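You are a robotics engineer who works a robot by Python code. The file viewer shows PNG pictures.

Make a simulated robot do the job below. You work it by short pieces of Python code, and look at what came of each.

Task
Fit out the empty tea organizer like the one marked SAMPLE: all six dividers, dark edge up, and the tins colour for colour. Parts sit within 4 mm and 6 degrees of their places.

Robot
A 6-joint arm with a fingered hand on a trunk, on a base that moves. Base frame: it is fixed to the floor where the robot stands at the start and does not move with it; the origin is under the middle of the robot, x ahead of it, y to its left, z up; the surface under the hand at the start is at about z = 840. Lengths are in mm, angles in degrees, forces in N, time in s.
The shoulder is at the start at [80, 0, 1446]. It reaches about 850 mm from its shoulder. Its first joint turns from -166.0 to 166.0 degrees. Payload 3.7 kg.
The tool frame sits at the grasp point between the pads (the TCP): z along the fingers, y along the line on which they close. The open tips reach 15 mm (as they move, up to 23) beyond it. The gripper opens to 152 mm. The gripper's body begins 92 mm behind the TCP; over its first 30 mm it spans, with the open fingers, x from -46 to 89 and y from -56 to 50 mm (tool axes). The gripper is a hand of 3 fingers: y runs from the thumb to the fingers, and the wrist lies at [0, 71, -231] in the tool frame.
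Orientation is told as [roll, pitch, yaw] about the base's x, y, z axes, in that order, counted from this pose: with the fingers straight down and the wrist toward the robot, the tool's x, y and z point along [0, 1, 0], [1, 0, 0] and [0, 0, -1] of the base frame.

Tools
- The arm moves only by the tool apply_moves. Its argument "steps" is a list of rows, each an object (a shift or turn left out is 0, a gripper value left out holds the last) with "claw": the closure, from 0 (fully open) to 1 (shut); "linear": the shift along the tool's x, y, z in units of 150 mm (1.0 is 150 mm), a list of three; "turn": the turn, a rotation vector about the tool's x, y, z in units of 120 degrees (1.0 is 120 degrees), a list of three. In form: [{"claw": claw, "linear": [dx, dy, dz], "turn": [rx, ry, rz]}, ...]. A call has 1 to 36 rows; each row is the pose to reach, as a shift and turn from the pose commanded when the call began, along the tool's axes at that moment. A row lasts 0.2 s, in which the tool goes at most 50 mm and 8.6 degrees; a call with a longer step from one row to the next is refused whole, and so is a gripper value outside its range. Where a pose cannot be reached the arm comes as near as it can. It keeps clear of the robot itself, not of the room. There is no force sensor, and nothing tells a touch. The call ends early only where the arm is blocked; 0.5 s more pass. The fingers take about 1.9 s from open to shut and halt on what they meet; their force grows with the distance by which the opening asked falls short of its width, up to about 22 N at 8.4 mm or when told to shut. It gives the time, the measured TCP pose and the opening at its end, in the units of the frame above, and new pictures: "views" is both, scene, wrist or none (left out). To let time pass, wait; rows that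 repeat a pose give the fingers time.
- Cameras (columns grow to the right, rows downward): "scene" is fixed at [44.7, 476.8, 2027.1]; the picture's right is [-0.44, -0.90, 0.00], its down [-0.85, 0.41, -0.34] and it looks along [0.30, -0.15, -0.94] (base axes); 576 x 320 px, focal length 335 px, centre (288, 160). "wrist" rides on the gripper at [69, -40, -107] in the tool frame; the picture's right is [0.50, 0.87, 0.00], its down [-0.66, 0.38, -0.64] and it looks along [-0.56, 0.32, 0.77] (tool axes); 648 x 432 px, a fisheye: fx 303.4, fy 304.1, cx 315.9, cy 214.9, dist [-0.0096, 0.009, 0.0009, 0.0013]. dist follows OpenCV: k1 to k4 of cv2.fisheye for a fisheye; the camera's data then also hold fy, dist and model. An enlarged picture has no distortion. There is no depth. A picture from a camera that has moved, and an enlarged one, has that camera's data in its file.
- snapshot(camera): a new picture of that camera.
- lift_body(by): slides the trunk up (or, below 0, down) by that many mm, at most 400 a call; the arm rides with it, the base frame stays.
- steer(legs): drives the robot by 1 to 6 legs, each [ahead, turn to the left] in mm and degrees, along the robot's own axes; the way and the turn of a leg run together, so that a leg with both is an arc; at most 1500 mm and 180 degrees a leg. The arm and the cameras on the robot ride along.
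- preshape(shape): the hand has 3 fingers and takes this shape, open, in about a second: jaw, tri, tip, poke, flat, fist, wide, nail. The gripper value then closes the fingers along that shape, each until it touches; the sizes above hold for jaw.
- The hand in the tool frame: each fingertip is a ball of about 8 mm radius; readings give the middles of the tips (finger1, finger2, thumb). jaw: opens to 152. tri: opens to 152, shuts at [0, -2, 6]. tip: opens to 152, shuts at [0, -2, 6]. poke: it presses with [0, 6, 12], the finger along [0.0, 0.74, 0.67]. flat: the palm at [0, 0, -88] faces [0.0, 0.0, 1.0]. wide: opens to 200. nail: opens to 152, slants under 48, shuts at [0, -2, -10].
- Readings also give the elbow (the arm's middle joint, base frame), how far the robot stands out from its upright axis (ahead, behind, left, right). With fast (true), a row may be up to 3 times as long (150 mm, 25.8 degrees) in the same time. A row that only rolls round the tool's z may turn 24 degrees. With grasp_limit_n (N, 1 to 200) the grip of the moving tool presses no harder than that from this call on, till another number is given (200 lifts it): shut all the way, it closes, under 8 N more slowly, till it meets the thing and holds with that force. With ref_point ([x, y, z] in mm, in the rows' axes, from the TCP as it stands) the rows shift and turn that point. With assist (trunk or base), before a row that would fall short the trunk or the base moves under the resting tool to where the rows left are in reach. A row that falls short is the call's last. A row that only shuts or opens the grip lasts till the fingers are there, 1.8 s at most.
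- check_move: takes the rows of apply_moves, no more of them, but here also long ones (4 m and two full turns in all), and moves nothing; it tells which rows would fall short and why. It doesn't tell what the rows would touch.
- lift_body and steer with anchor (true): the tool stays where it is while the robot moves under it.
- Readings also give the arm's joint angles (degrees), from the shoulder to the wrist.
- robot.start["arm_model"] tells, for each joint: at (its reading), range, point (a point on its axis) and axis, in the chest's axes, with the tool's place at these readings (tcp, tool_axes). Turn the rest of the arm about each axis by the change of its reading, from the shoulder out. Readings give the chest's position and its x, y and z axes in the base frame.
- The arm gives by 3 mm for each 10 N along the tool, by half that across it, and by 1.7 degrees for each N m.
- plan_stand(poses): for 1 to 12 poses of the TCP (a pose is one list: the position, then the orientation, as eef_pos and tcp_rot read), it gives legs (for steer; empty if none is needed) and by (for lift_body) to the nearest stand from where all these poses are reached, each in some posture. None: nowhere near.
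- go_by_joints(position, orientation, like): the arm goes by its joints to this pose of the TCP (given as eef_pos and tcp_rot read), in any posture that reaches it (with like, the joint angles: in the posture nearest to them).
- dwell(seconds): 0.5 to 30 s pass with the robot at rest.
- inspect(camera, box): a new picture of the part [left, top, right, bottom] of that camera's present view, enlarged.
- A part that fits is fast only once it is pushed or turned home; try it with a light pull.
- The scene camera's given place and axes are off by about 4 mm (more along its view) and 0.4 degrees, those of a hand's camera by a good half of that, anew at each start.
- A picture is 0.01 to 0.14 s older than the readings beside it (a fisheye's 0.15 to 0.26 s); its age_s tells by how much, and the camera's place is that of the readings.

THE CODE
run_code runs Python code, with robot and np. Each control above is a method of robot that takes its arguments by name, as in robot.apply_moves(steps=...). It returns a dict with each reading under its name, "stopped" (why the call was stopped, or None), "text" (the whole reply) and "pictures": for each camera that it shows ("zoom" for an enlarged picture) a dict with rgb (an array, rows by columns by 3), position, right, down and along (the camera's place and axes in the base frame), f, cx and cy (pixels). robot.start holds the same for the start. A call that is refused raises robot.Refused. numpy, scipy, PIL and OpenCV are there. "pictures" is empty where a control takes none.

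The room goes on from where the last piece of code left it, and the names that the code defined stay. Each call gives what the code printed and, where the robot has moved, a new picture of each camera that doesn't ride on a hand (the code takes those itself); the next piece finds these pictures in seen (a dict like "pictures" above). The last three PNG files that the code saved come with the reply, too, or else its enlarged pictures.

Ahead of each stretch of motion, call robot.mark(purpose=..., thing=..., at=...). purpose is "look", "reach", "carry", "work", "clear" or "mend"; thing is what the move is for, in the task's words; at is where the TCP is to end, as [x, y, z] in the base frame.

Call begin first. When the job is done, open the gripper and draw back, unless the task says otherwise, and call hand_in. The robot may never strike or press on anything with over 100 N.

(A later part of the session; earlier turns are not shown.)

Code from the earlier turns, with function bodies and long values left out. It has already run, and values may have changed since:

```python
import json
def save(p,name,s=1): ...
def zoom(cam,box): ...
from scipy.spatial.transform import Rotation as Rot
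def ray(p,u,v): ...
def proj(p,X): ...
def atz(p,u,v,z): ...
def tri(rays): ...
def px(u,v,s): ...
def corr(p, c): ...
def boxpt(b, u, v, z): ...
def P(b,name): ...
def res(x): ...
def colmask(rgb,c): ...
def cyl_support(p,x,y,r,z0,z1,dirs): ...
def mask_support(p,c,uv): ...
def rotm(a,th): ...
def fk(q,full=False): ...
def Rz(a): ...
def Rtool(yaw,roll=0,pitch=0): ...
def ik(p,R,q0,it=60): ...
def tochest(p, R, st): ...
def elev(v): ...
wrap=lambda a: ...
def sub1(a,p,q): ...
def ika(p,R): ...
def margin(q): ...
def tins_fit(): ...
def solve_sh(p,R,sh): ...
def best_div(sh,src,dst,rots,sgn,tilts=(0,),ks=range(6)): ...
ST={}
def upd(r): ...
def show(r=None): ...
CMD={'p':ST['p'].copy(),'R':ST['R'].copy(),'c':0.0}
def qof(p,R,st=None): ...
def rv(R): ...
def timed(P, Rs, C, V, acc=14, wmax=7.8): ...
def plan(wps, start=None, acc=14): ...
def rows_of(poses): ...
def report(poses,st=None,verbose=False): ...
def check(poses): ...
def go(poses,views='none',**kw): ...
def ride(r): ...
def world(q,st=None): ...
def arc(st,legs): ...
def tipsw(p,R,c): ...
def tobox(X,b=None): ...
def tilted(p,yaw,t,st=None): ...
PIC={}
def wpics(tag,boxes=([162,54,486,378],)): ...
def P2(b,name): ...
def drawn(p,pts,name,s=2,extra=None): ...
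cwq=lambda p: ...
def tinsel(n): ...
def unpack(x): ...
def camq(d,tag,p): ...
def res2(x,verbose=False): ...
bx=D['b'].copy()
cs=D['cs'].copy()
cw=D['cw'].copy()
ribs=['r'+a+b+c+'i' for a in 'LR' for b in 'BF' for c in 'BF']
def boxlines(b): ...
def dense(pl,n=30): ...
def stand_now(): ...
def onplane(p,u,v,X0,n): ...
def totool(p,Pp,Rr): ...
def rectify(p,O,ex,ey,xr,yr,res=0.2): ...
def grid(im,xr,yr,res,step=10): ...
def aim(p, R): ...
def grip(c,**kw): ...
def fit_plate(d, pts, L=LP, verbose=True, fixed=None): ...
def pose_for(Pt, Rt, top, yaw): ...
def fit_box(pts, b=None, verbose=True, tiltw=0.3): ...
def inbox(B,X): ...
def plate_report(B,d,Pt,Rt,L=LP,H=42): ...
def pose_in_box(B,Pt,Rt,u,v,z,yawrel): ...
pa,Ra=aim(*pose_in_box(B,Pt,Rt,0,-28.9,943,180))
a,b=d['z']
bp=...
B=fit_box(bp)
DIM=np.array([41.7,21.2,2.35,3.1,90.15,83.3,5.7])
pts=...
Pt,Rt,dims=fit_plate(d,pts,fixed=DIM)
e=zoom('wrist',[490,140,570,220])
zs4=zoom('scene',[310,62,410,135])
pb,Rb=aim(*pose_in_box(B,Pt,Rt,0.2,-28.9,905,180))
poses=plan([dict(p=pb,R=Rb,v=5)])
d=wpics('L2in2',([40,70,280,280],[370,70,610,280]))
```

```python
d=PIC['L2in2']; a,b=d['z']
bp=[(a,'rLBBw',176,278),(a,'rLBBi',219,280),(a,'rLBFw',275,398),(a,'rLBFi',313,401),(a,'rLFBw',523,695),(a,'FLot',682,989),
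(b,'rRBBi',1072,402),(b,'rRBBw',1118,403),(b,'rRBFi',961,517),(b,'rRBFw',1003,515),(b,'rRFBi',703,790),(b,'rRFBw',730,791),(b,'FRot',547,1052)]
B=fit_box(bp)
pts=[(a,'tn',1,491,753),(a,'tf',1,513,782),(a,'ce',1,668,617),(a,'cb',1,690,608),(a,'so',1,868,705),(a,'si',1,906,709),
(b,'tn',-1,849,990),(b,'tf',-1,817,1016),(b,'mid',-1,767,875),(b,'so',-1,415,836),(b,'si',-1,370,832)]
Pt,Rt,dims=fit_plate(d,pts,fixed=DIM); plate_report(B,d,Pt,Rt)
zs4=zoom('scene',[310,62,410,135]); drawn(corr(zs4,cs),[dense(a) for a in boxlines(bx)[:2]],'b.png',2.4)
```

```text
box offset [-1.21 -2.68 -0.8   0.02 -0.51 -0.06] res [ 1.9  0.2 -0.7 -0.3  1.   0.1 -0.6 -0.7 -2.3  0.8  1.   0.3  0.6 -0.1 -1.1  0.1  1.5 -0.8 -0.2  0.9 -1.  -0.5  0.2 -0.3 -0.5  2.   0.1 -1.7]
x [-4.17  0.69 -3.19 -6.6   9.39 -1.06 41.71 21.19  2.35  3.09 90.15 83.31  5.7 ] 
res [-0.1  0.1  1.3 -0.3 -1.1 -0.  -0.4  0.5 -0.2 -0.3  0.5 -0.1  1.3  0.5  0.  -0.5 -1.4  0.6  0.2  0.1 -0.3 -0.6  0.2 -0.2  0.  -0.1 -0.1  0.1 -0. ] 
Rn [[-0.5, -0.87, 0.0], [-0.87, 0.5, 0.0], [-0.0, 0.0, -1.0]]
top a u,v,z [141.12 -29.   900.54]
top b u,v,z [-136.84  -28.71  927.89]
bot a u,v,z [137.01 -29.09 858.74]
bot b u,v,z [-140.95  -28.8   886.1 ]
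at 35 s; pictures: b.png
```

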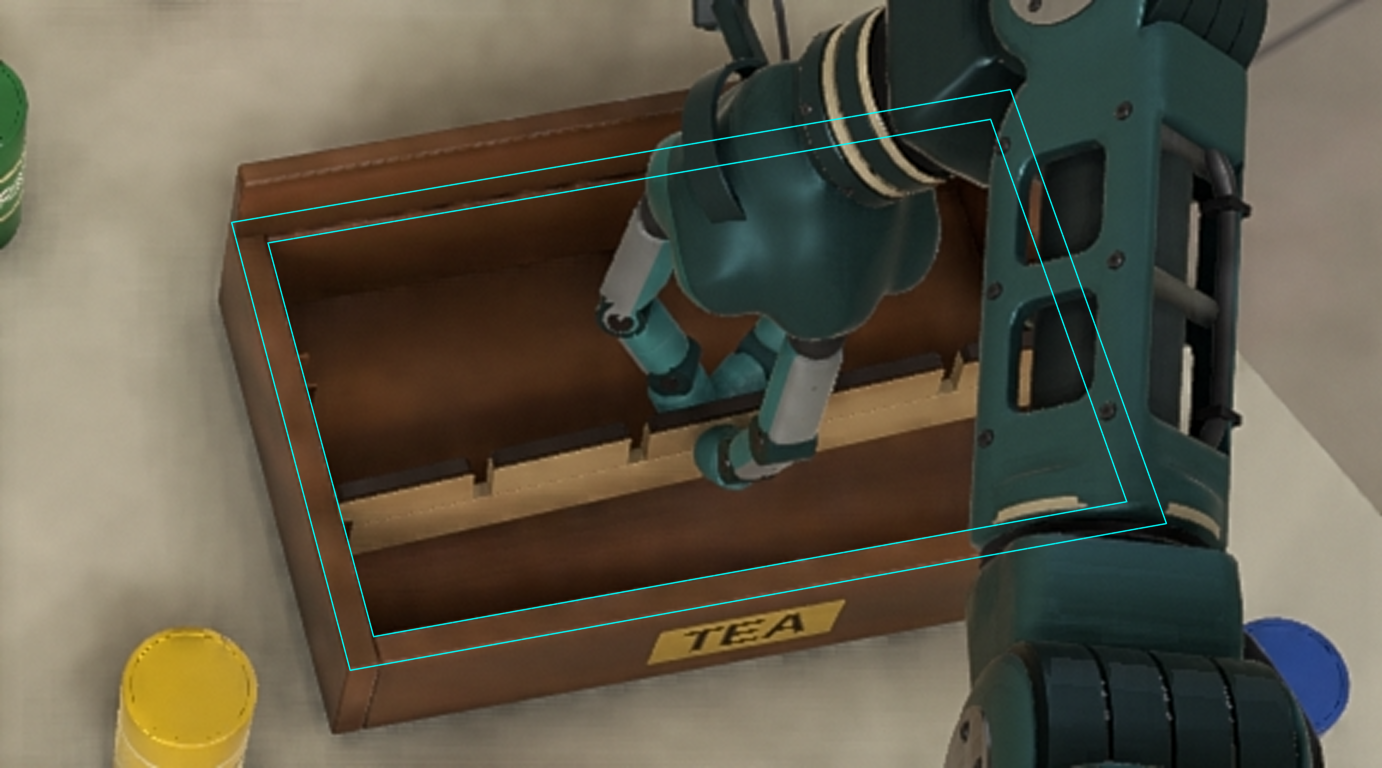

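```python
E0=np.array([-0.3,1.0,-3.0])   # usual offset of the free arm here
def bw(B,u,v,z): return B[0]+B[1]@np.array([v,u,z-890.])
robot.mark(purpose='mend',thing='first long divider',at=list(bw(B,-113,-27,901).round()))
p0=CMD['p'].copy(); Rv=Rtool(-134.7)
pre=[(p0+[0,0,5],CMD['R'].copy(),1.0),(p0+[0,0,6],CMD['R'].copy(),0.92),(p0+[0,0,7],CMD['R'].copy(),0.84)]
s0=dict(p=pre[-1][0],R=pre[-1][1],c=0.84)
poses=pre+plan([dict(p=p0+[1,0,42],c=0.84,v=20,r=12),dict(p=bw(B,-113,-27,955)-E0,R=Rv,c=1.0,v=30,r=8),dict(p=bw(B,-113,-27,945)-E0,R=Rv,v=10)],start=s0)
report(poses,verbose=True); check(poses+[(bw(B,-113,-27,898)-E0,Rv,1.0)])
```

```text
[512. -70. 911.] [  -7.    0. -134.] 1.0 [127.  34.  66.  41. -96. 111.]
[512. -70. 912.] [  -7.    0. -134.] 0.92 [127.  34.  67.  41. -96. 111.]
[512. -70. 913.] [  -7.    0. -134.] 0.84 [127.  34.  67.  41. -96. 111.]
[512. -70. 924.] [  -7.    0. -134.] 0.84 [127.  35.  69.  41. -98. 113.]
[512. -72. 944.] [  -7.    0. -134.] 0.84 [ 128.   35.   72.   42. -101.  115.]
[504. -97. 951.] [  -5.    0. -134.] 0.88 [ 130.   36.   73.   42. -102.  113.]
[ 495. -125.  953.] [  -4.    0. -134.] 0.92 [ 134.   36.   73.   41. -103.  109.]
[ 486. -153.  955.] [  -2.    0. -135.] 0.96 [ 137.   37.   72.   41. -103.  106.]
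[ 478. -175.  955.] [  -0.    0. -135.] 1.0 [ 139.   37.   71.   41. -103.  103.]
[ 478. -178.  947.] [   0.    0. -135.] 1.0 [ 139.   37.   69.   41. -102.  101.]
rows 10 joint margins [ 25.  87.  64. 122.  12.  57.] max step 3.5
would fall short: row 7, 8, 9, 10, 11 (row 7: the arm would meet the robot's body; short by 28.0 mm and 2.0 degrees; no clear posture reaches the last pose from here; it does with the base -200.0 mm ahead and 0.0 to the left; with assist the robot looks for a place from which the rows are in reach)
fingertips at the last pose, as now bent (base frame): [[477.0, -183.0, 891.0], [462.0, -174.0, 888.0], [480.0, -173.0, 890.0]]
at 35 s; pictures: scene
```

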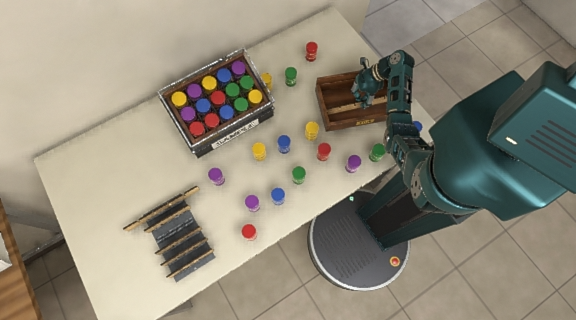

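```python
poses=pre+plan([dict(p=p0+[1,0,36],c=0.84,v=20,r=10),dict(p=[516,-72,958],R=Rtool(-120.7),c=1.0,v=30)],start=s0)
report(poses); r=go(poses)
d=wpics('L2rel',()); save(d['full'],'a.png',1.5)
zs4=zoom('scene',[310,62,410,135]); save(zs4,'b.png',2)
```

```text
rows 9 joint margins [ 37.  89.  64. 122.   8.  58.] max step 3.4
err [-1.7  0.6 -6.2] [-0.19  0.46 -0.  ]
t 37.8 pos [514.3, -71.4, 951.8] rot [-0.3, -0.4, -120.7] w 0.0 stopped None
 q [126.5, 33.8, 0.0, 77.2, 41.8, -106.5, 103.7] base [80.2, 35.1, 95.5] chest [81.0, 33.9, 1386.4]
 tips [[7.4, 4.2, 7.7], [-7.6, 5.6, 6.6], [0.0, -7.4, 8.0]]
at 38 s; pictures: scene, a.png, b.png
```

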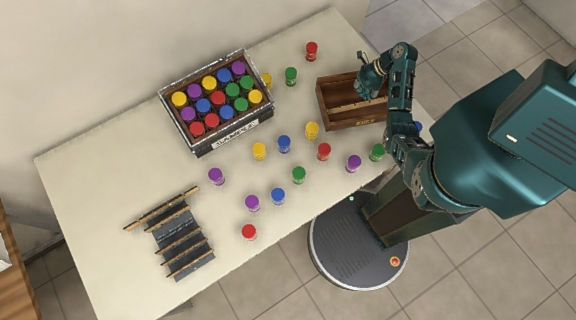

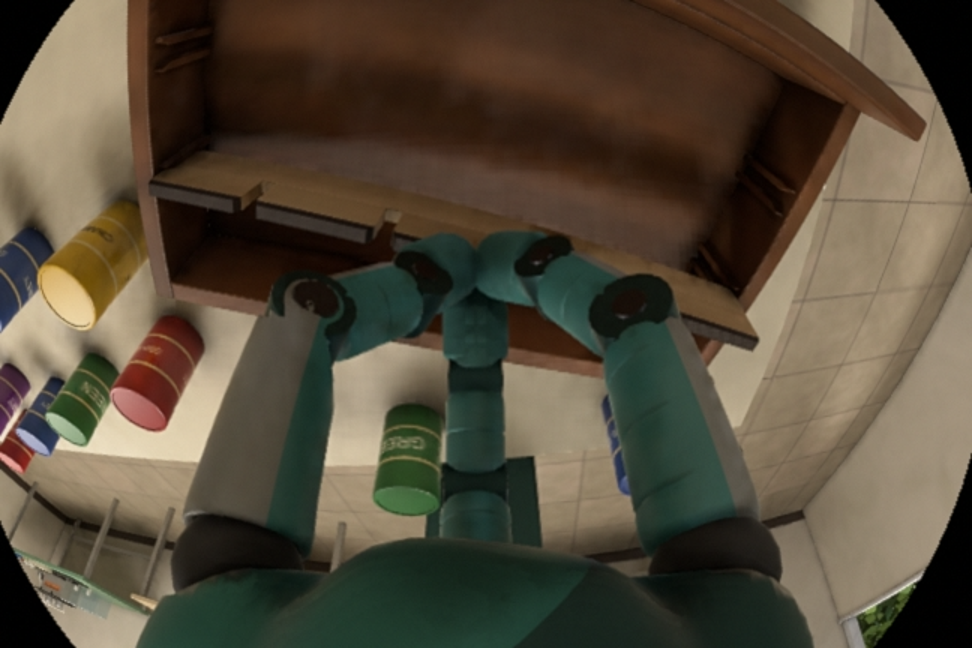

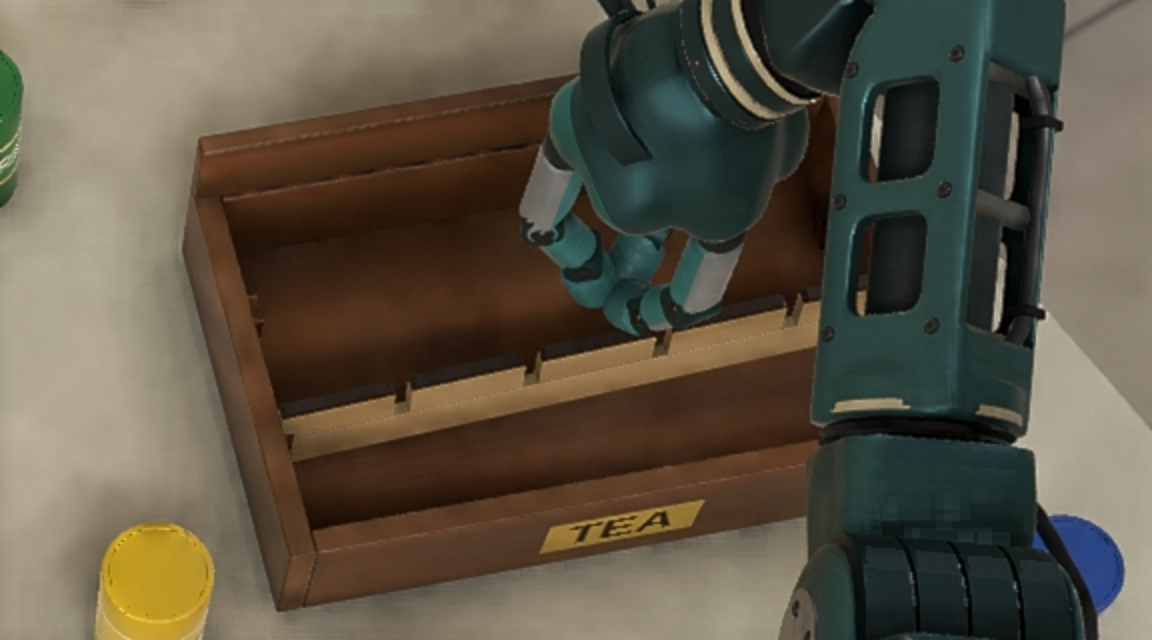

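```python
robot.mark(purpose='mend',thing='first long divider',at=[478,-177,901])
r=robot.steer(legs=[[0,-14]]); ride(r)
d=wpics('L2press0',([200,20,520,280],[10,60,250,240])); save(d['z'][0],'a.png',2); save(d['z'][1],'b.png',2)
```

```text
t 39.5 pos [475.6, -174.8, 952.5] rot [-0.5, -0.3, -134.9] w 0.0 stopped None
 q [126.5, 33.8, 0.0, 77.1, 41.8, -106.4, 103.8] base [81.4, 33.8, 81.6] chest [81.1, 34.1, 1386.4]
 tips [[4.7, 2.4, 6.9], [-6.0, 3.4, 5.9], [0.3, -6.0, 5.8]]
at 39 s; pictures: scene, a.png, b.png
```

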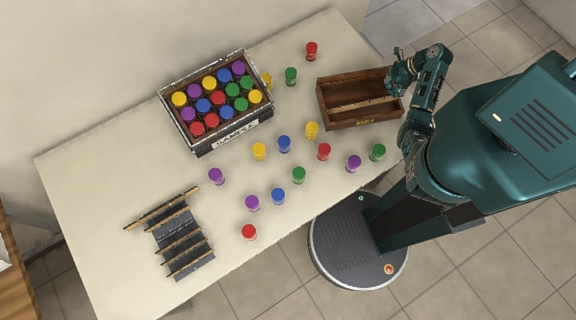

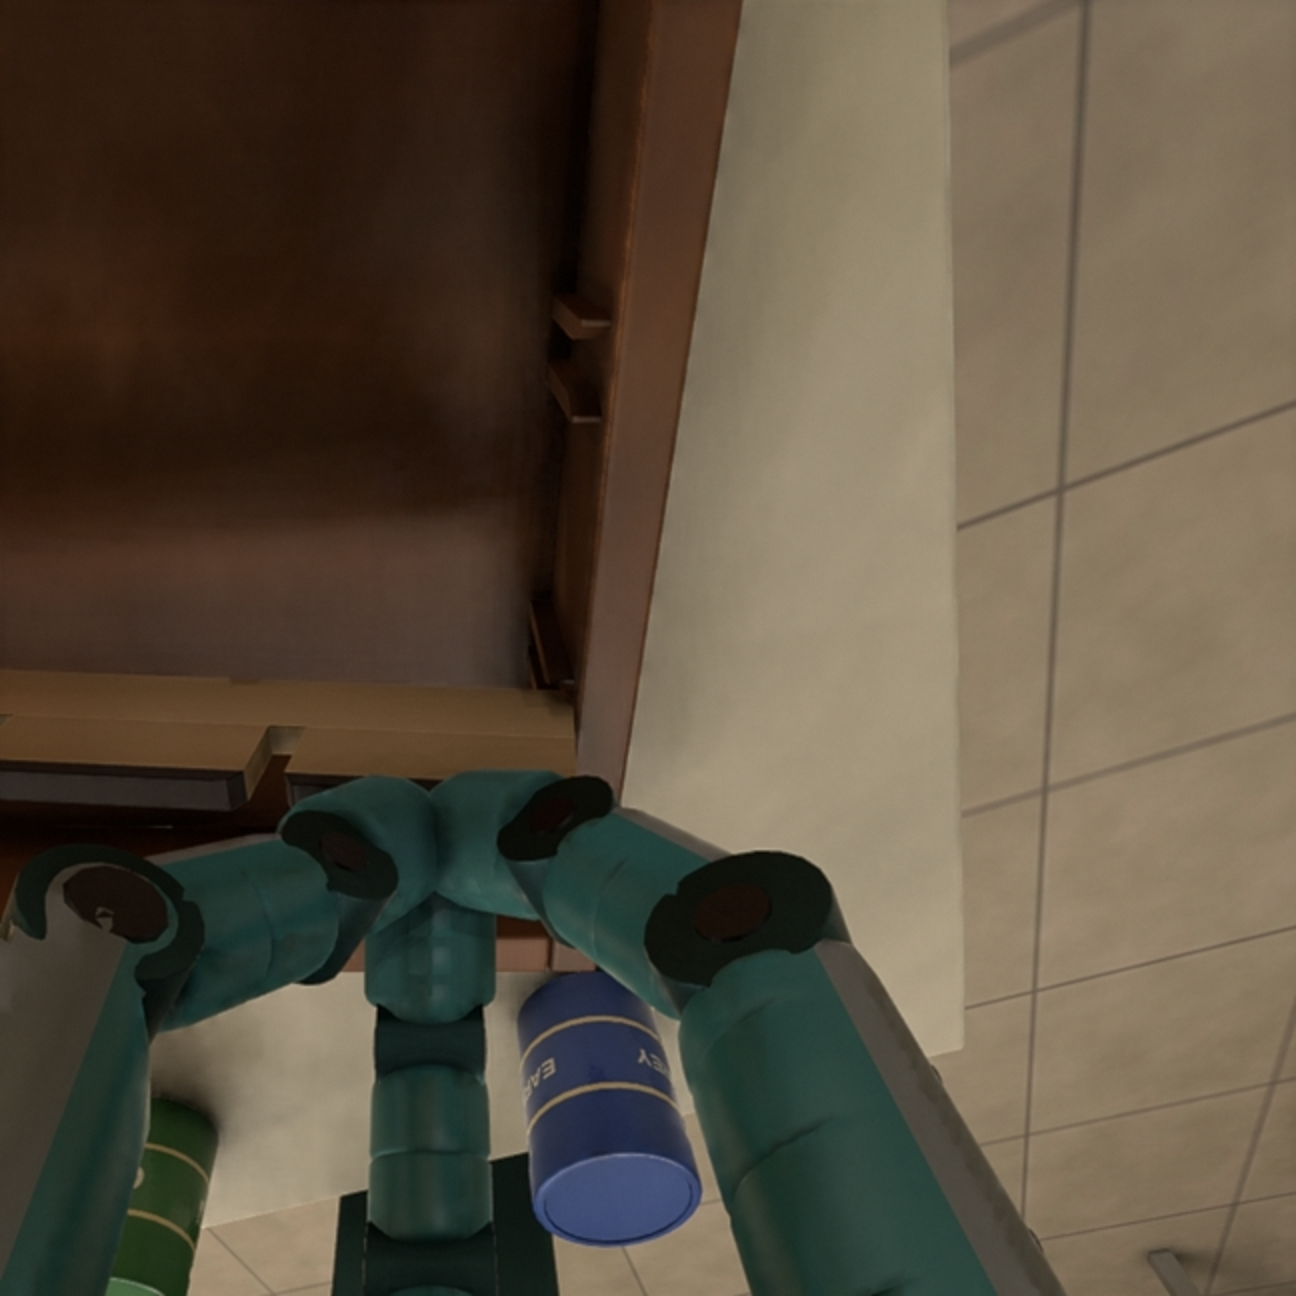

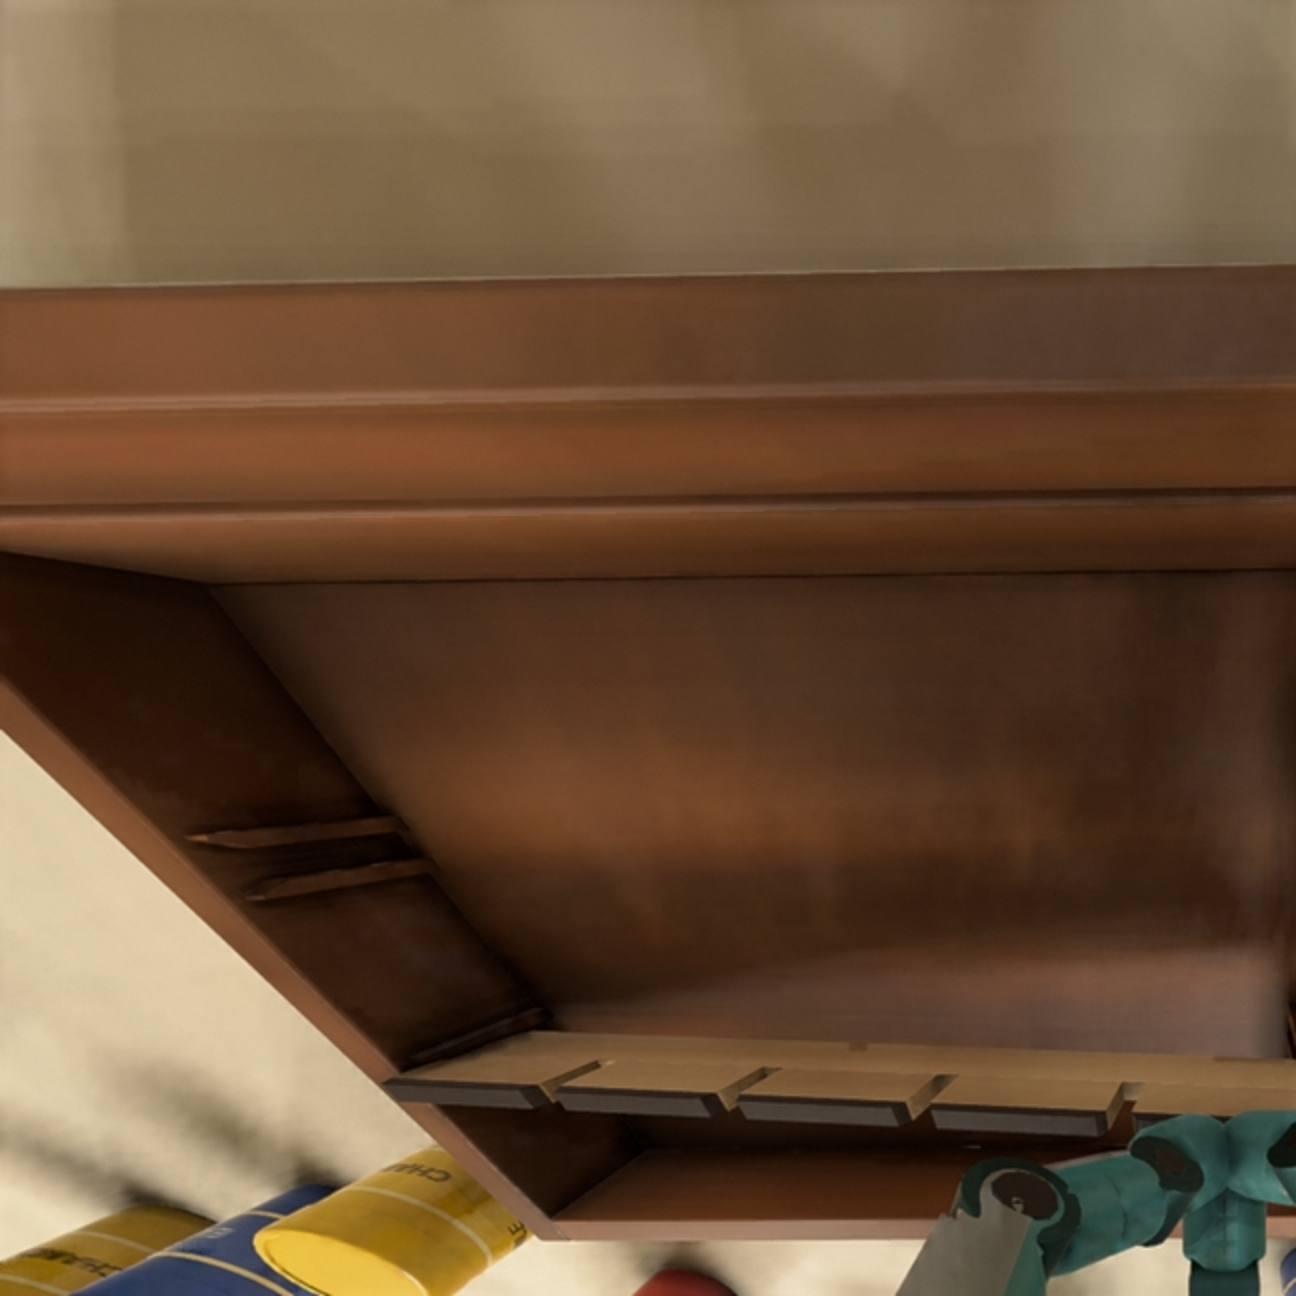

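```python
d=PIC['L2press0']; a,b=d['z']
bp=[(a,'rRBBi',580,323),(a,'rRBBw',611,323),(a,'rRBFi',572,419),(a,'rRBFw',602,419),(a,'rRFBw',577,682),(b,'rLBBw',187,838),(b,'rLBBi',207,838),(b,'rLBFw',246,899),(b,'rLBFi',265,898),(b,'FLot',541,1241),(b,'BLif',211,584)]
B=fit_box(bp); print('tcp in box',inbox(B,ST['p']),'tips',inbox(B,ST['p']+np.array(ST['r']['fingertips'])@ST['R'].T))
Rv=Rtool(-134.7)
pa,Ra=aim(bw(B,-113,-27.5,944),Rv); pb,Rb=aim(bw(B,-113,-27.5,922),Rv)
poses=plan([dict(p=pa,R=Ra,v=6,r=2),dict(p=pb,R=Rb,v=4)])
report(poses); check(poses+[(pb-[0,0,25],Rb,1.0)])
```

```text
box offset [ 1.06 -0.67 -0.8  -0.01  0.1   0.24] res [ 0.7 -0.1 -0.1 -0.3  0.6  0.3 -0.6  0.2 -1.5 -0.   0.6 -0.  -0.4 -0.1  0.6 -0.5 -0.4 -0.1  0.4  1.  -0.4  0.2 -0.   0.3]
tcp in box [[-114.11  -31.92  953.17]] tips [[-118.56  -29.14  946.25]
 [-114.    -38.86  947.33]
 [-109.09  -28.67  947.35]]
rows 8 joint margins [ 37.  90.  70. 122.   9.  68.] max step 1.0
every row is in reach
fingertips at the last pose, as now bent (base frame): [[481.0, -180.0, 889.0], [473.0, -172.0, 890.0], [484.0, -170.0, 890.0]]
at 39 s; pictures: scene
```

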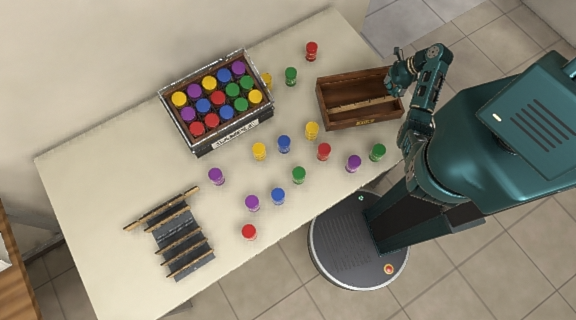

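```python
r=go(poses)
d=wpics('L2press1',()); save(d['full'],'a.png',1.5)
zs4=zoom('scene',[310,62,410,135]); save(zs4,'b.png',2)
```

```text
err [-0.5  2.2 -6.2] [-0.07  0.64 -0.2 ]
t 41.3 pos [481.1, -173.7, 921.3] rot [-0.1, -0.1, -134.9] w 0.0 stopped None
 q [126.2, 33.1, 0.0, 71.4, 40.8, -101.0, 99.4] base [81.4, 33.8, 81.7] chest [80.9, 33.9, 1386.4]
 tips [[4.7, 2.4, 6.9], [-6.0, 3.4, 5.9], [0.3, -6.0, 5.8]]
at 41 s; pictures: scene, a.png, b.png
```

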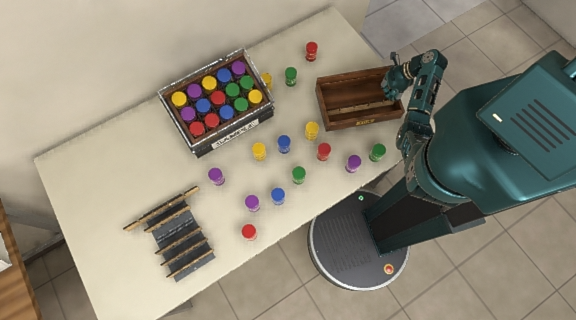

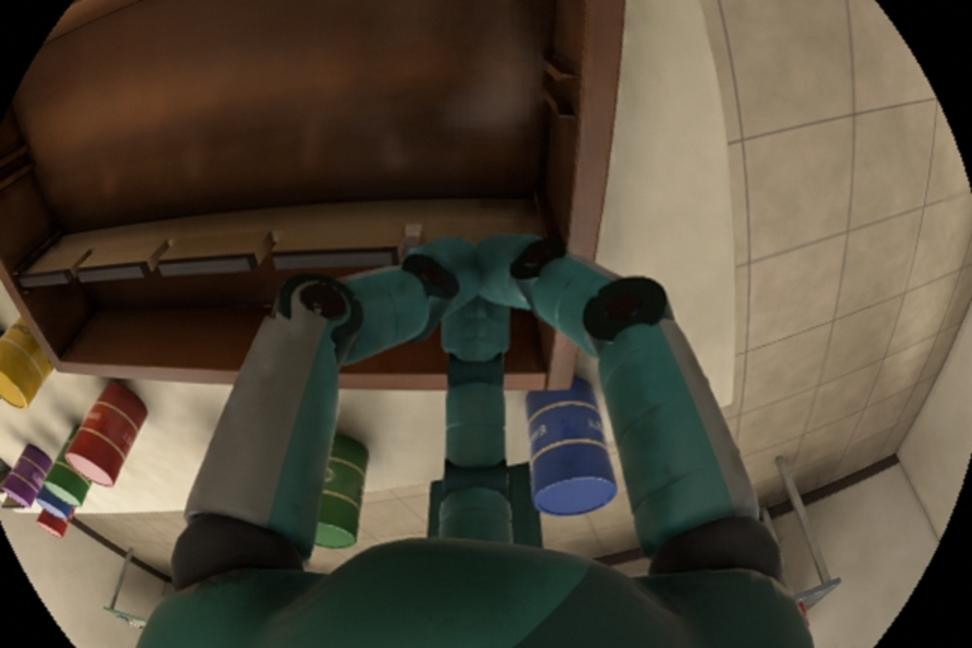

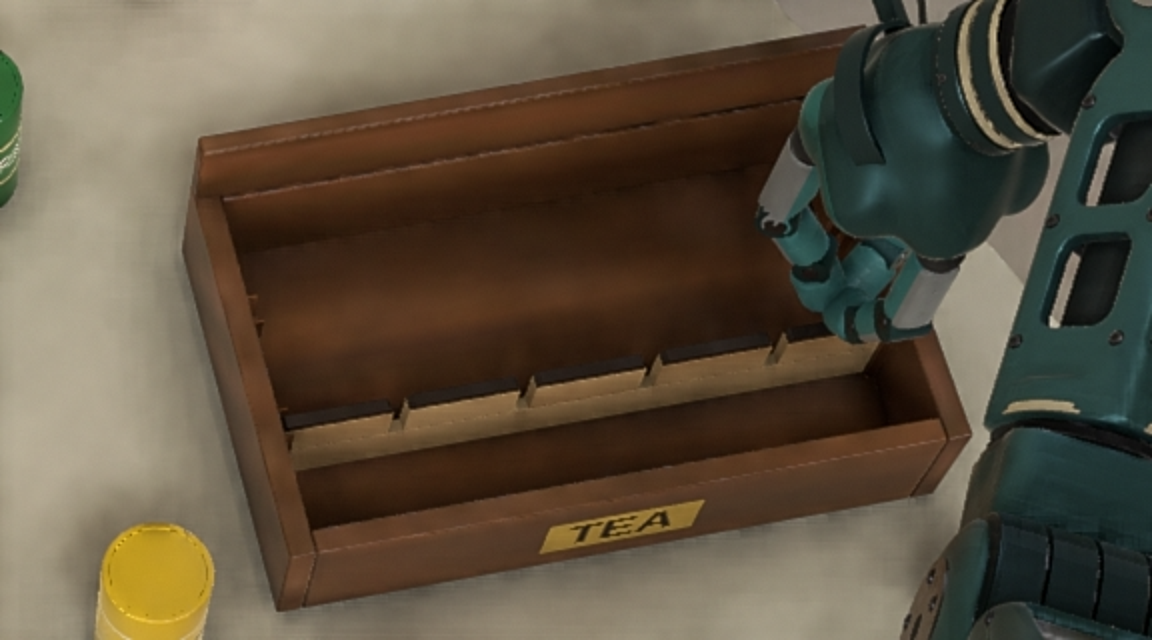

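```python
def long_outline(v,ztop=888.2,off=0,H=41.7):
    pts=[(-139.65,0)]
    for c in (-86.7,-28.9,28.9,86.7): pts+=[(c-5.7,0),(c-3.45,-2.8),(c-3.45,-21.2),(c+3.45,-21.2),(c+3.45,-2.8),(c+5.7,0)]
    pts+=[(139.65,0),(139.65,-H+3),(137.3,-H),(-137.3,-H),(-139.65,-H+3),(-139.65,0)]
    return [(u+off,v,ztop+z) for u,z in pts]
a=zoom('wrist',[230,20,440,280]); b=zoom('wrist',[0,70,240,260]); d['z']=[a,b]
Bl=lambda L:dense(np.array([bw(B,*x) for x in L]),6)
ribpts=[(P2(bx,n)-[bx[0],bx[1],890])@Rz(bx[2]) for n in ribs]
for im,nm in ((a,'a.png'),(b,'b.png')):
    im2=dict(im); im2['rgb']=np.clip(im['rgb']*1.4,0,255)
    drawn(corr(im2,cw),[Bl(long_outline(-28.9+2.9))]+[(B[0]+B[1]@x)[None] for x in ribpts],nm)
```

```text
at 41 s; pictures: a.png, b.png
```

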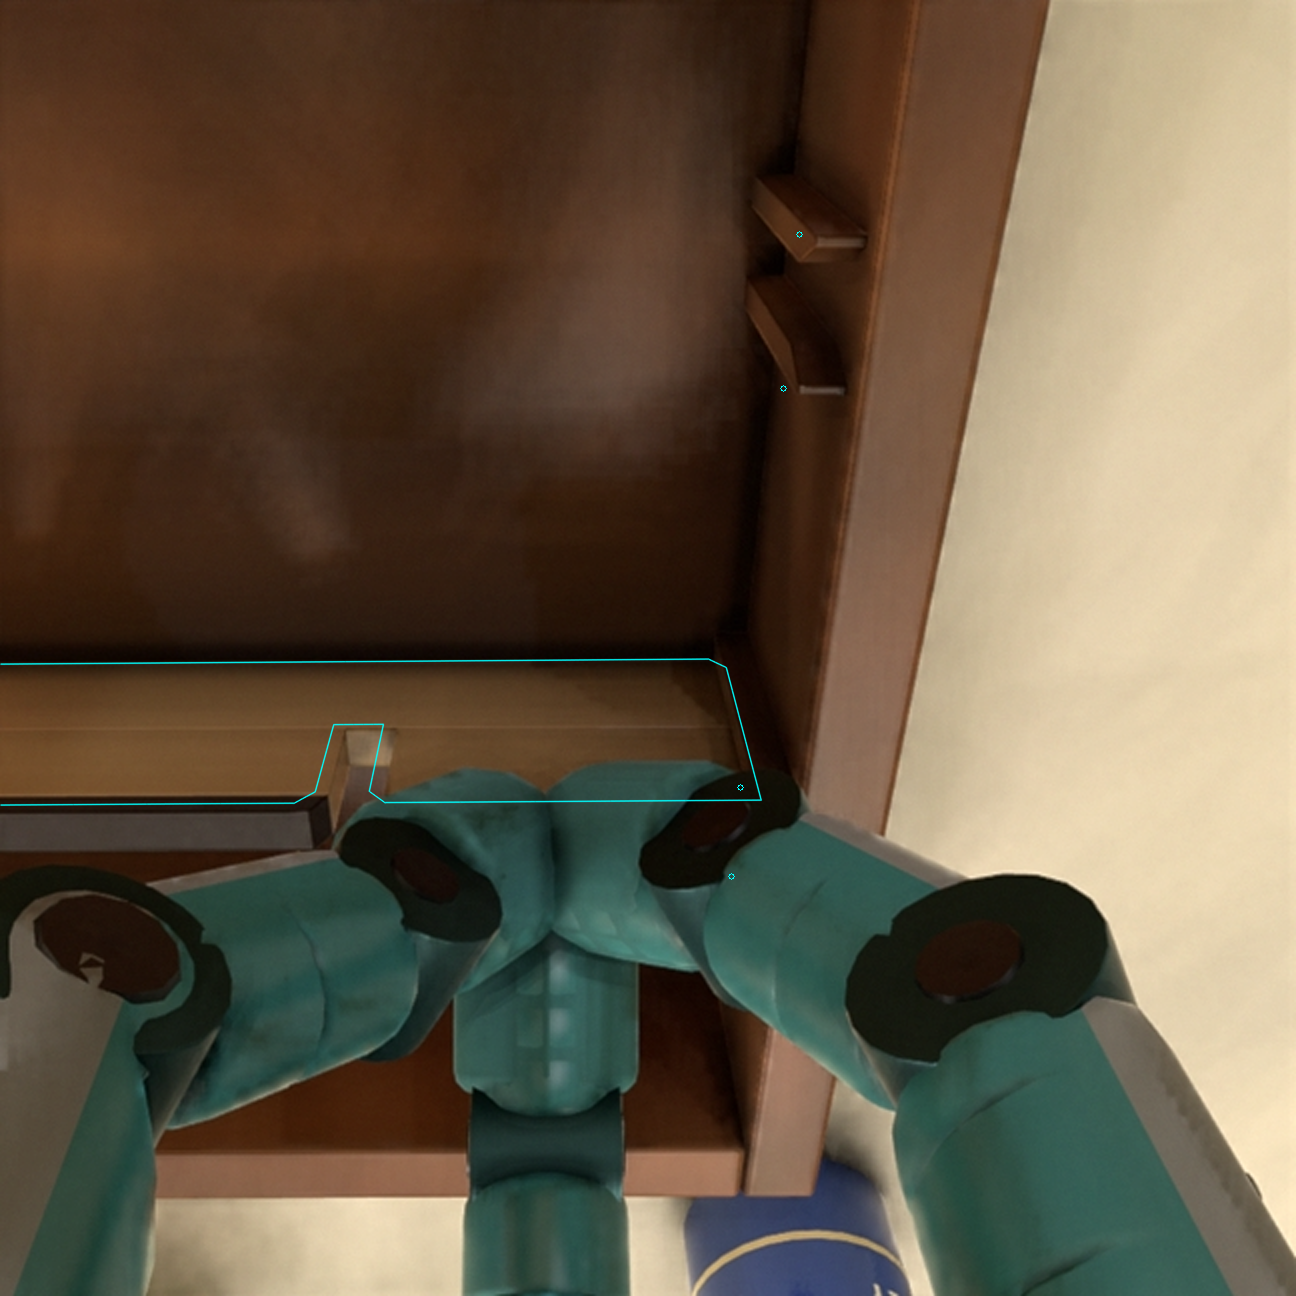

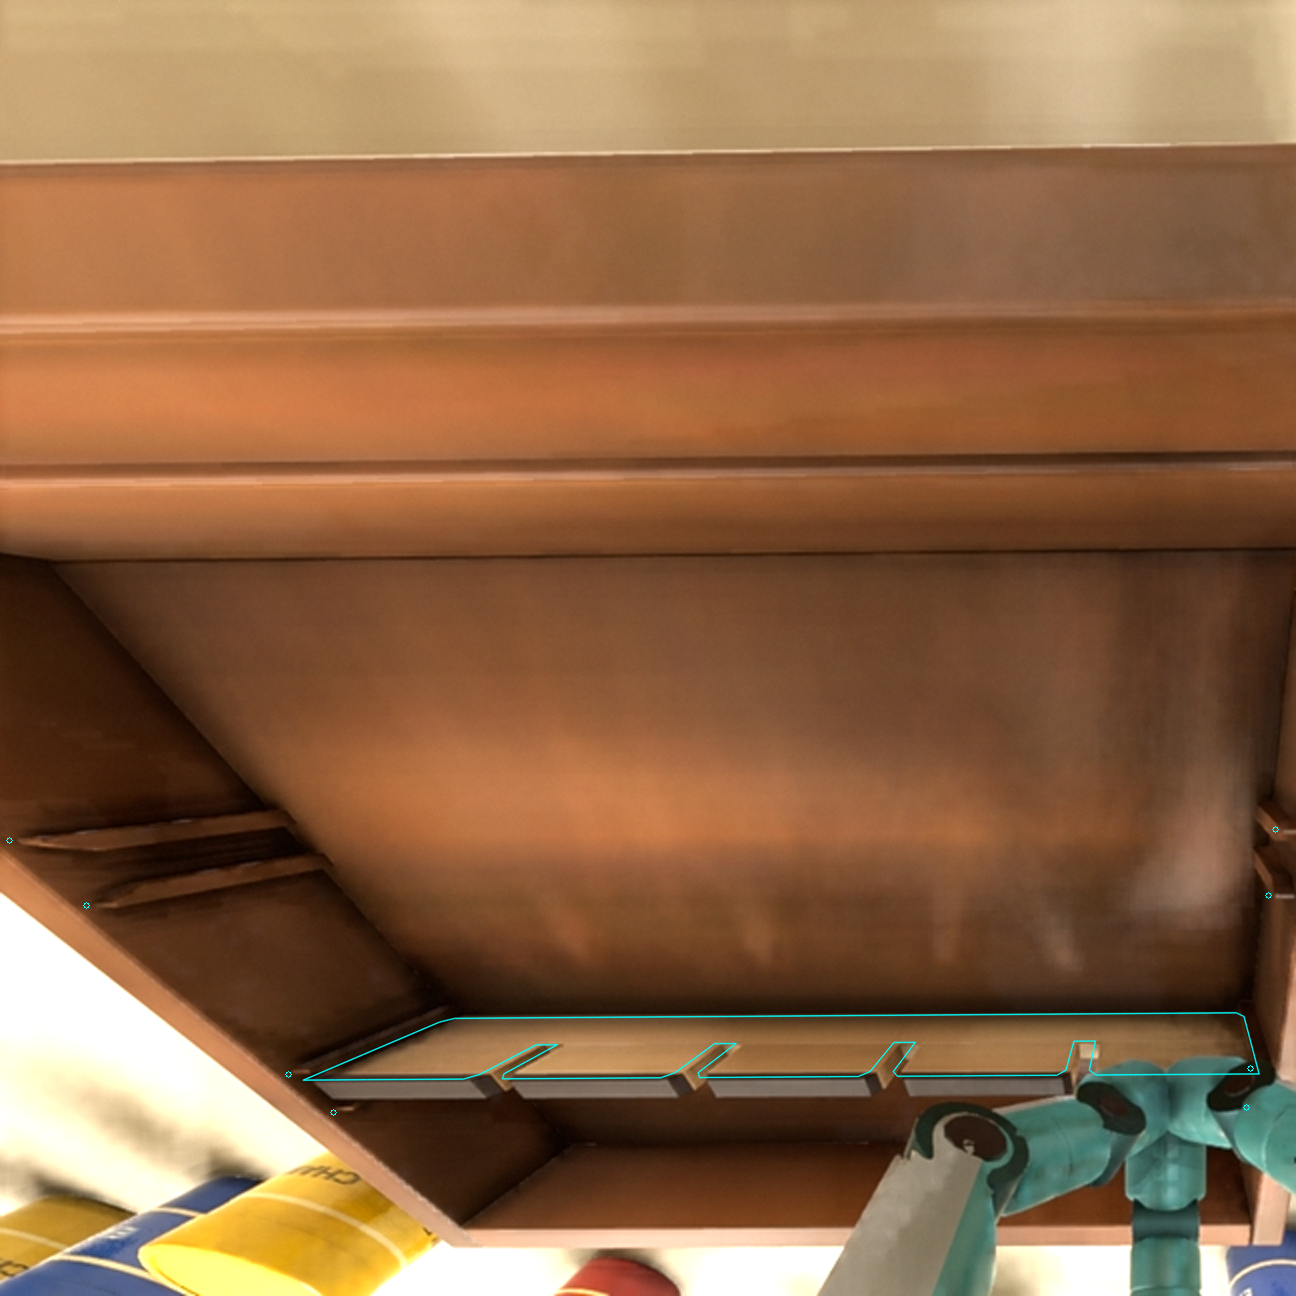

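```python
for k,d in PIC.items():
    ims=([d['full']] if 'full' in d else [])+d['z']
    print(k,[ (totool(i,d['p'],d['R'])['position']).round(1).tolist() for i in ims[:3]], [i['age_s'] for i in ims[:3]])
r=robot.snapshot(camera='wrist'); print(r['text']); print(r.keys())
print(robot.check_move(steps=[dict(claw=1.0,linear=[0,0,0],turn=[0,0,0])])['text'])
print(CMD['p']+np.array(ST['r']['fingertips'])@CMD['R'].T); print(ST['p']+np.array(ST['r']['fingertips'])@ST['R'].T)
```

```text
start [[69.3, -39.7, -105.7], [69.3, -39.7, -105.7], [69.3, -39.7, -105.7]] [0.161, 0.161, 0.161]
high [[68.4, -41.1, -106.5], [68.4, -41.1, -106.5], [68.4, -41.1, -106.5]] [0.164, 0.164, 0.164]
high2 [[69.6, -41.4, -107.0], [69.6, -41.4, -107.0]] [0.164, 0.164]
rackhigh [[69.6, -39.2, -106.2], [69.6, -39.2, -106.2], [69.6, -39.2, -106.2]] [0.16, 0.16, 0.16]
L2pre [[69.6, -40.3, -106.2], [69.6, -40.3, -106.2], [69.6, -40.3, -106.2]] [0.174, 0.174, 0.174]
L2at [[69.7, -41.2, -106.3], [69.7, -41.2, -106.3]] [0.155, 0.155]
L2grip [[69.8, -41.3, -106.4], [69.8, -41.3, -106.4]] [0.185, 0.185]
L2up [[69.5, -40.6, -106.4], [69.5, -40.6, -106.4], [69.5, -40.6, -106.4]] [0.181, 0.181, 0.181]
L2over [[69.5, -40.2, -104.8], [69.5, -40.2, -104.8], [69.5, -40.2, -104.8]] [0.184, 0.184, 0.184]
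L2in [[69.8, -39.2, -104.9], [69.8, -39.2, -104.9], [69.8, -39.2, -104.9]] [0.18, 0.18, 0.18]
L2in2 [[69.7, -38.6, -105.8], [69.7, -38.6, -105.8], [69.7, -38.6, -105.8]] [0.176, 0.176, 0.176]
L2rel [[70.0, -40.8, -106.2]] [0.18]
L2press0 [[69.4, -42.2, -106.4], [69.4, -42.2, -106.4], [69.4, -42.2, -106.4]] [0.177, 0.177, 0.177]
L2press1 [[69.8, -39.8, -104.4], [69.8, -39.8, -104.4], [69.8, -39.8, -104.4]] [0.179, 0.179, 0.179]
taken
dict_keys(['stopped', 'text', 'taken', 'pictures'])
every row is in reach
fingertips at the last pose, as now bent (base frame): [[481.0, -180.0, 914.0], [474.0, -172.0, 915.0], [484.0, -170.0, 915.0]]
[[ 483.32 -180.86  920.62]
 [ 475.   -174.04  921.56]
 [ 486.09 -171.79  921.76]]
[[ 482.72 -178.72  914.4 ]
 [ 474.44 -171.87  915.42]
 [ 485.53 -169.66  915.49]]
at 41 s; pictures: scene
```

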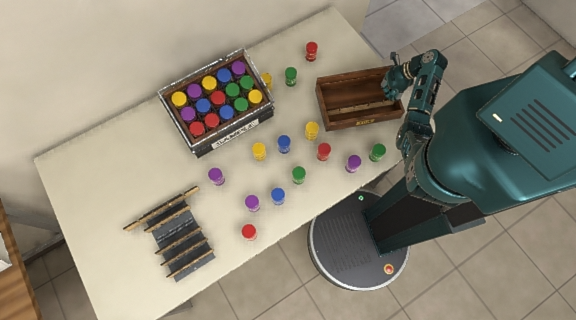

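```python
import re
def sync():
    tp=np.array(ST['r']['fingertips']); L=[];Y=[]
    for lin in [(8.03,0,0),(-7.91,0,0),(0,8.07,0),(0,-7.96,0),(0,0,7.94),(0,0,-8.09)]:
        t=robot.check_move(steps=[dict(linear=list(lin))])['text']
        f=np.array(json.loads(re.search(r'\(base frame\): (\[\[.*\]\])',t).group(1)))
        L+=list(np.array(lin)*150+tp); Y+=list(f)
    L=np.array(L);Y=np.array(Y); R=Rot.align_vectors(Y-Y.mean(0),L-L.mean(0))[0].as_matrix(); p=Y.mean(0)-R@L.mean(0)
    print('sync: shift',(p-CMD['p']).round(1),rv(R@CMD['R'].T).round(2),'meas-cmd',(ST['p']-p).round(1),rv(ST['R']@R.T).round(2),'fit',np.abs(Y-p-L@R.T).max().round(1))
    CMD['p'],CMD['R']=p,R
sync()
# mean mount of the hand camera in the tool frame
ms=[totool((d['z'] or [d.get('full')])[0],d['p'],d['R']) for d in PIC.values()]
MP=np.mean([m['position'] for m in ms],0); MR=Rot.from_matrix([np.stack([m['right'],m['down'],m['along']],1) for m in ms]).mean().as_matrix()
print(MP,MR, np.std([rv(MR.T@np.stack([m['right'],m['down'],m['along']],1)) for m in ms],0))
```

```text
sync: shift [-1.7  1.3 -6.2] [-0.11  0.37  0.01] meas-cmd [1.2 0.8 0. ] [ 0.04  0.27 -0.21] fit 0.8
[  69.55  -40.4  -105.93] [[ 0.5  -0.66 -0.56]
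 [ 0.87  0.38  0.32]
 [-0.   -0.64  0.77]] [0.08 0.07 0.07]
at 41 s; pictures: scene
```

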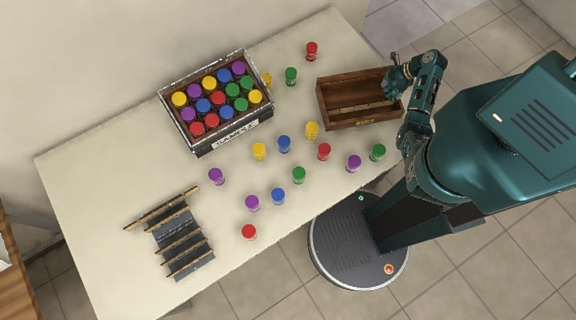

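```python
def fixcam(p):
    q=dict(p); q['position']=CMD['p']+CMD['R']@MP; q['right'],q['down'],q['along']=(CMD['R']@MR).T; q['given']=p['position']; return q
def wz(box): return fixcam(zoom('wrist',box))
def wpics(tag,boxes=()):
    d=dict(p=CMD['p'].copy(),R=CMD['R'].copy(),tips=np.array(ST['r']['fingertips']),full=fixcam(robot.snapshot(camera='wrist')['pictures']['wrist']),z=[wz(b) for b in boxes]); PIC[tag]=d; return d
def ride(r): upd(r); show(r); sync()
robot.mark(purpose='clear',thing='first long divider',at=[478,-165,975])
poses=plan([dict(p=CMD['p']+[0,0,25],r=12),dict(p=[468,-150,975],yaw=-139,c=0.83)])
report(poses); r=go(poses)
robot.mark(purpose='reach',thing='second long divider',at=[463,767,883])
r=robot.steer(legs=[[0,14.5],[285,0]]); ride(r)
poses=plan([dict(p=[455,520,975],yaw=-117,r=100),dict(p=[463,767,950],yaw=-113.2,r=25),dict(p=[463,767,914],v=20)])
report(poses,verbose=True)
```

```text
rows 4 joint margins [ 38.  91.  58. 121.   6.  59.] max step 7.3
err [-0.4  1.6 -2.4] [0.02 0.28 0.2 ]
t 42.6 pos [467.6, -148.4, 972.6] rot [-0.2, -0.2, -138.8] w 26.0 stopped None
 q [125.0, 29.8, 0.0, 89.1, 42.2, -108.7, 113.1] base [81.4, 33.8, 81.7] chest [81.1, 33.6, 1386.4]
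 tips [[17.5, 9.6, 5.9], [-17.9, 9.8, 6.1], [-0.1, -21.4, 6.4]]
t 45.9 pos [473.7, 234.7, 972.1] rot [0.0, 0.2, -125.0] w 26.7 stopped None
 q [125.2, 29.8, 0.0, 88.9, 42.6, -108.6, 112.9] base [53.3, 313.5, 95.3] chest [53.7, 319.6, 1386.4]
 tips [[18.9, 11.2, 6.0], [-18.3, 10.8, 6.1], [-0.1, -21.4, 6.4]]
sync: shift [  4.8 382.8  -2.2] [ 0.14 -0.02 14.01] meas-cmd [ 0.9  1.9 -0.7] [ 0.02 -0.11 -0.01] fit 0.7
[472. 243. 973.] [  -0.    0. -125.] 0.83 [ 124.   29.   90.   43. -109.  114.]
[471. 265. 973.] [  -0.    0. -124.] 0.83 [ 122.   27.   94.   42. -109.  116.]
[469. 300. 973.] [  -0.    0. -123.] 0.83 [ 118.   25.   98.   42. -108.  119.]
[466. 343. 974.] [  -0.    0. -122.] 0.83 [ 112.   23.  102.   41. -107.  123.]
[463. 386. 974.] [  -0.    0. -121.] 0.83 [ 106.   21.  105.   39. -106.  127.]
[461. 429. 974.] [  -0.    0. -120.] 0.83 [ 100.   20.  106.   37. -104.  131.]
[459. 472. 974.] [  -0.    0. -118.] 0.83 [  94.   20.  107.   35. -101.  135.]
[457. 516. 972.] [  -0.    0. -117.] 0.83 [ 87.  20. 106.  32. -98. 138.]
[457. 559. 970.] [  -0.    0. -117.] 0.83 [ 81.  21. 103.  29. -95. 141.]
[458. 602. 967.] [  -0.    0. -116.] 0.83 [ 75.  23. 100.  27. -91. 144.]
[459. 645. 962.] [   0.    0. -115.] 0.83 [ 70.  26.  94.  24. -87. 146.]
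[460. 688. 958.] [   0.    0. -114.] 0.83 [ 65.  29.  87.  22. -82. 148.]
[462. 731. 954.] [   0.    0. -114.] 0.83 [ 61.  33.  79.  20. -77. 150.]
[463. 762. 943.] [   0.    0. -113.] 0.83 [ 58.  36.  71.  19. -72. 151.]
[463. 767. 923.] [   0.    0. -113.] 0.83 [ 57.  36.  66.  20. -67. 149.]
[463. 767. 914.] [   0.    0. -113.] 0.83 [ 57.  36.  65.  20. -66. 149.]
rows 16 joint margins [ 40.  86.  40. 121.   6.  21.] max step 8.2
at 46 s; pictures: scene
```

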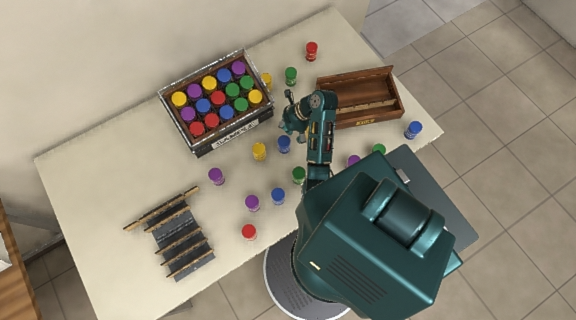

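```python
r=go(poses); sync()
d=wpics('L1pre',([40,70,280,280],[370,70,610,280])); save(d['z'][0],'b.png',2); save(d['z'][1],'c.png',2)
```

```text
err [-0.4 -0.2 -1.9] [0.04 0.09 0.1 ]
t 49.4 pos [462.6, 766.8, 912.1] rot [-0.1, 0.0, -113.1] w 27.0 stopped None
 q [57.2, 36.5, 0.0, 63.5, 20.1, -65.0, 148.5] base [53.3, 313.5, 95.3] chest [53.9, 317.4, 1386.4]
 tips [[18.9, 11.2, 6.0], [-18.3, 10.8, 6.1], [-0.1, -21.4, 6.4]]
sync: shift [0.3 0.1 0.1] [0.01 0.01 0.  ] meas-cmd [-0.7 -0.3 -2. ] [0.03 0.08 0.1 ] fit 0.9
at 49 s; pictures: scene, b.png, c.png
```

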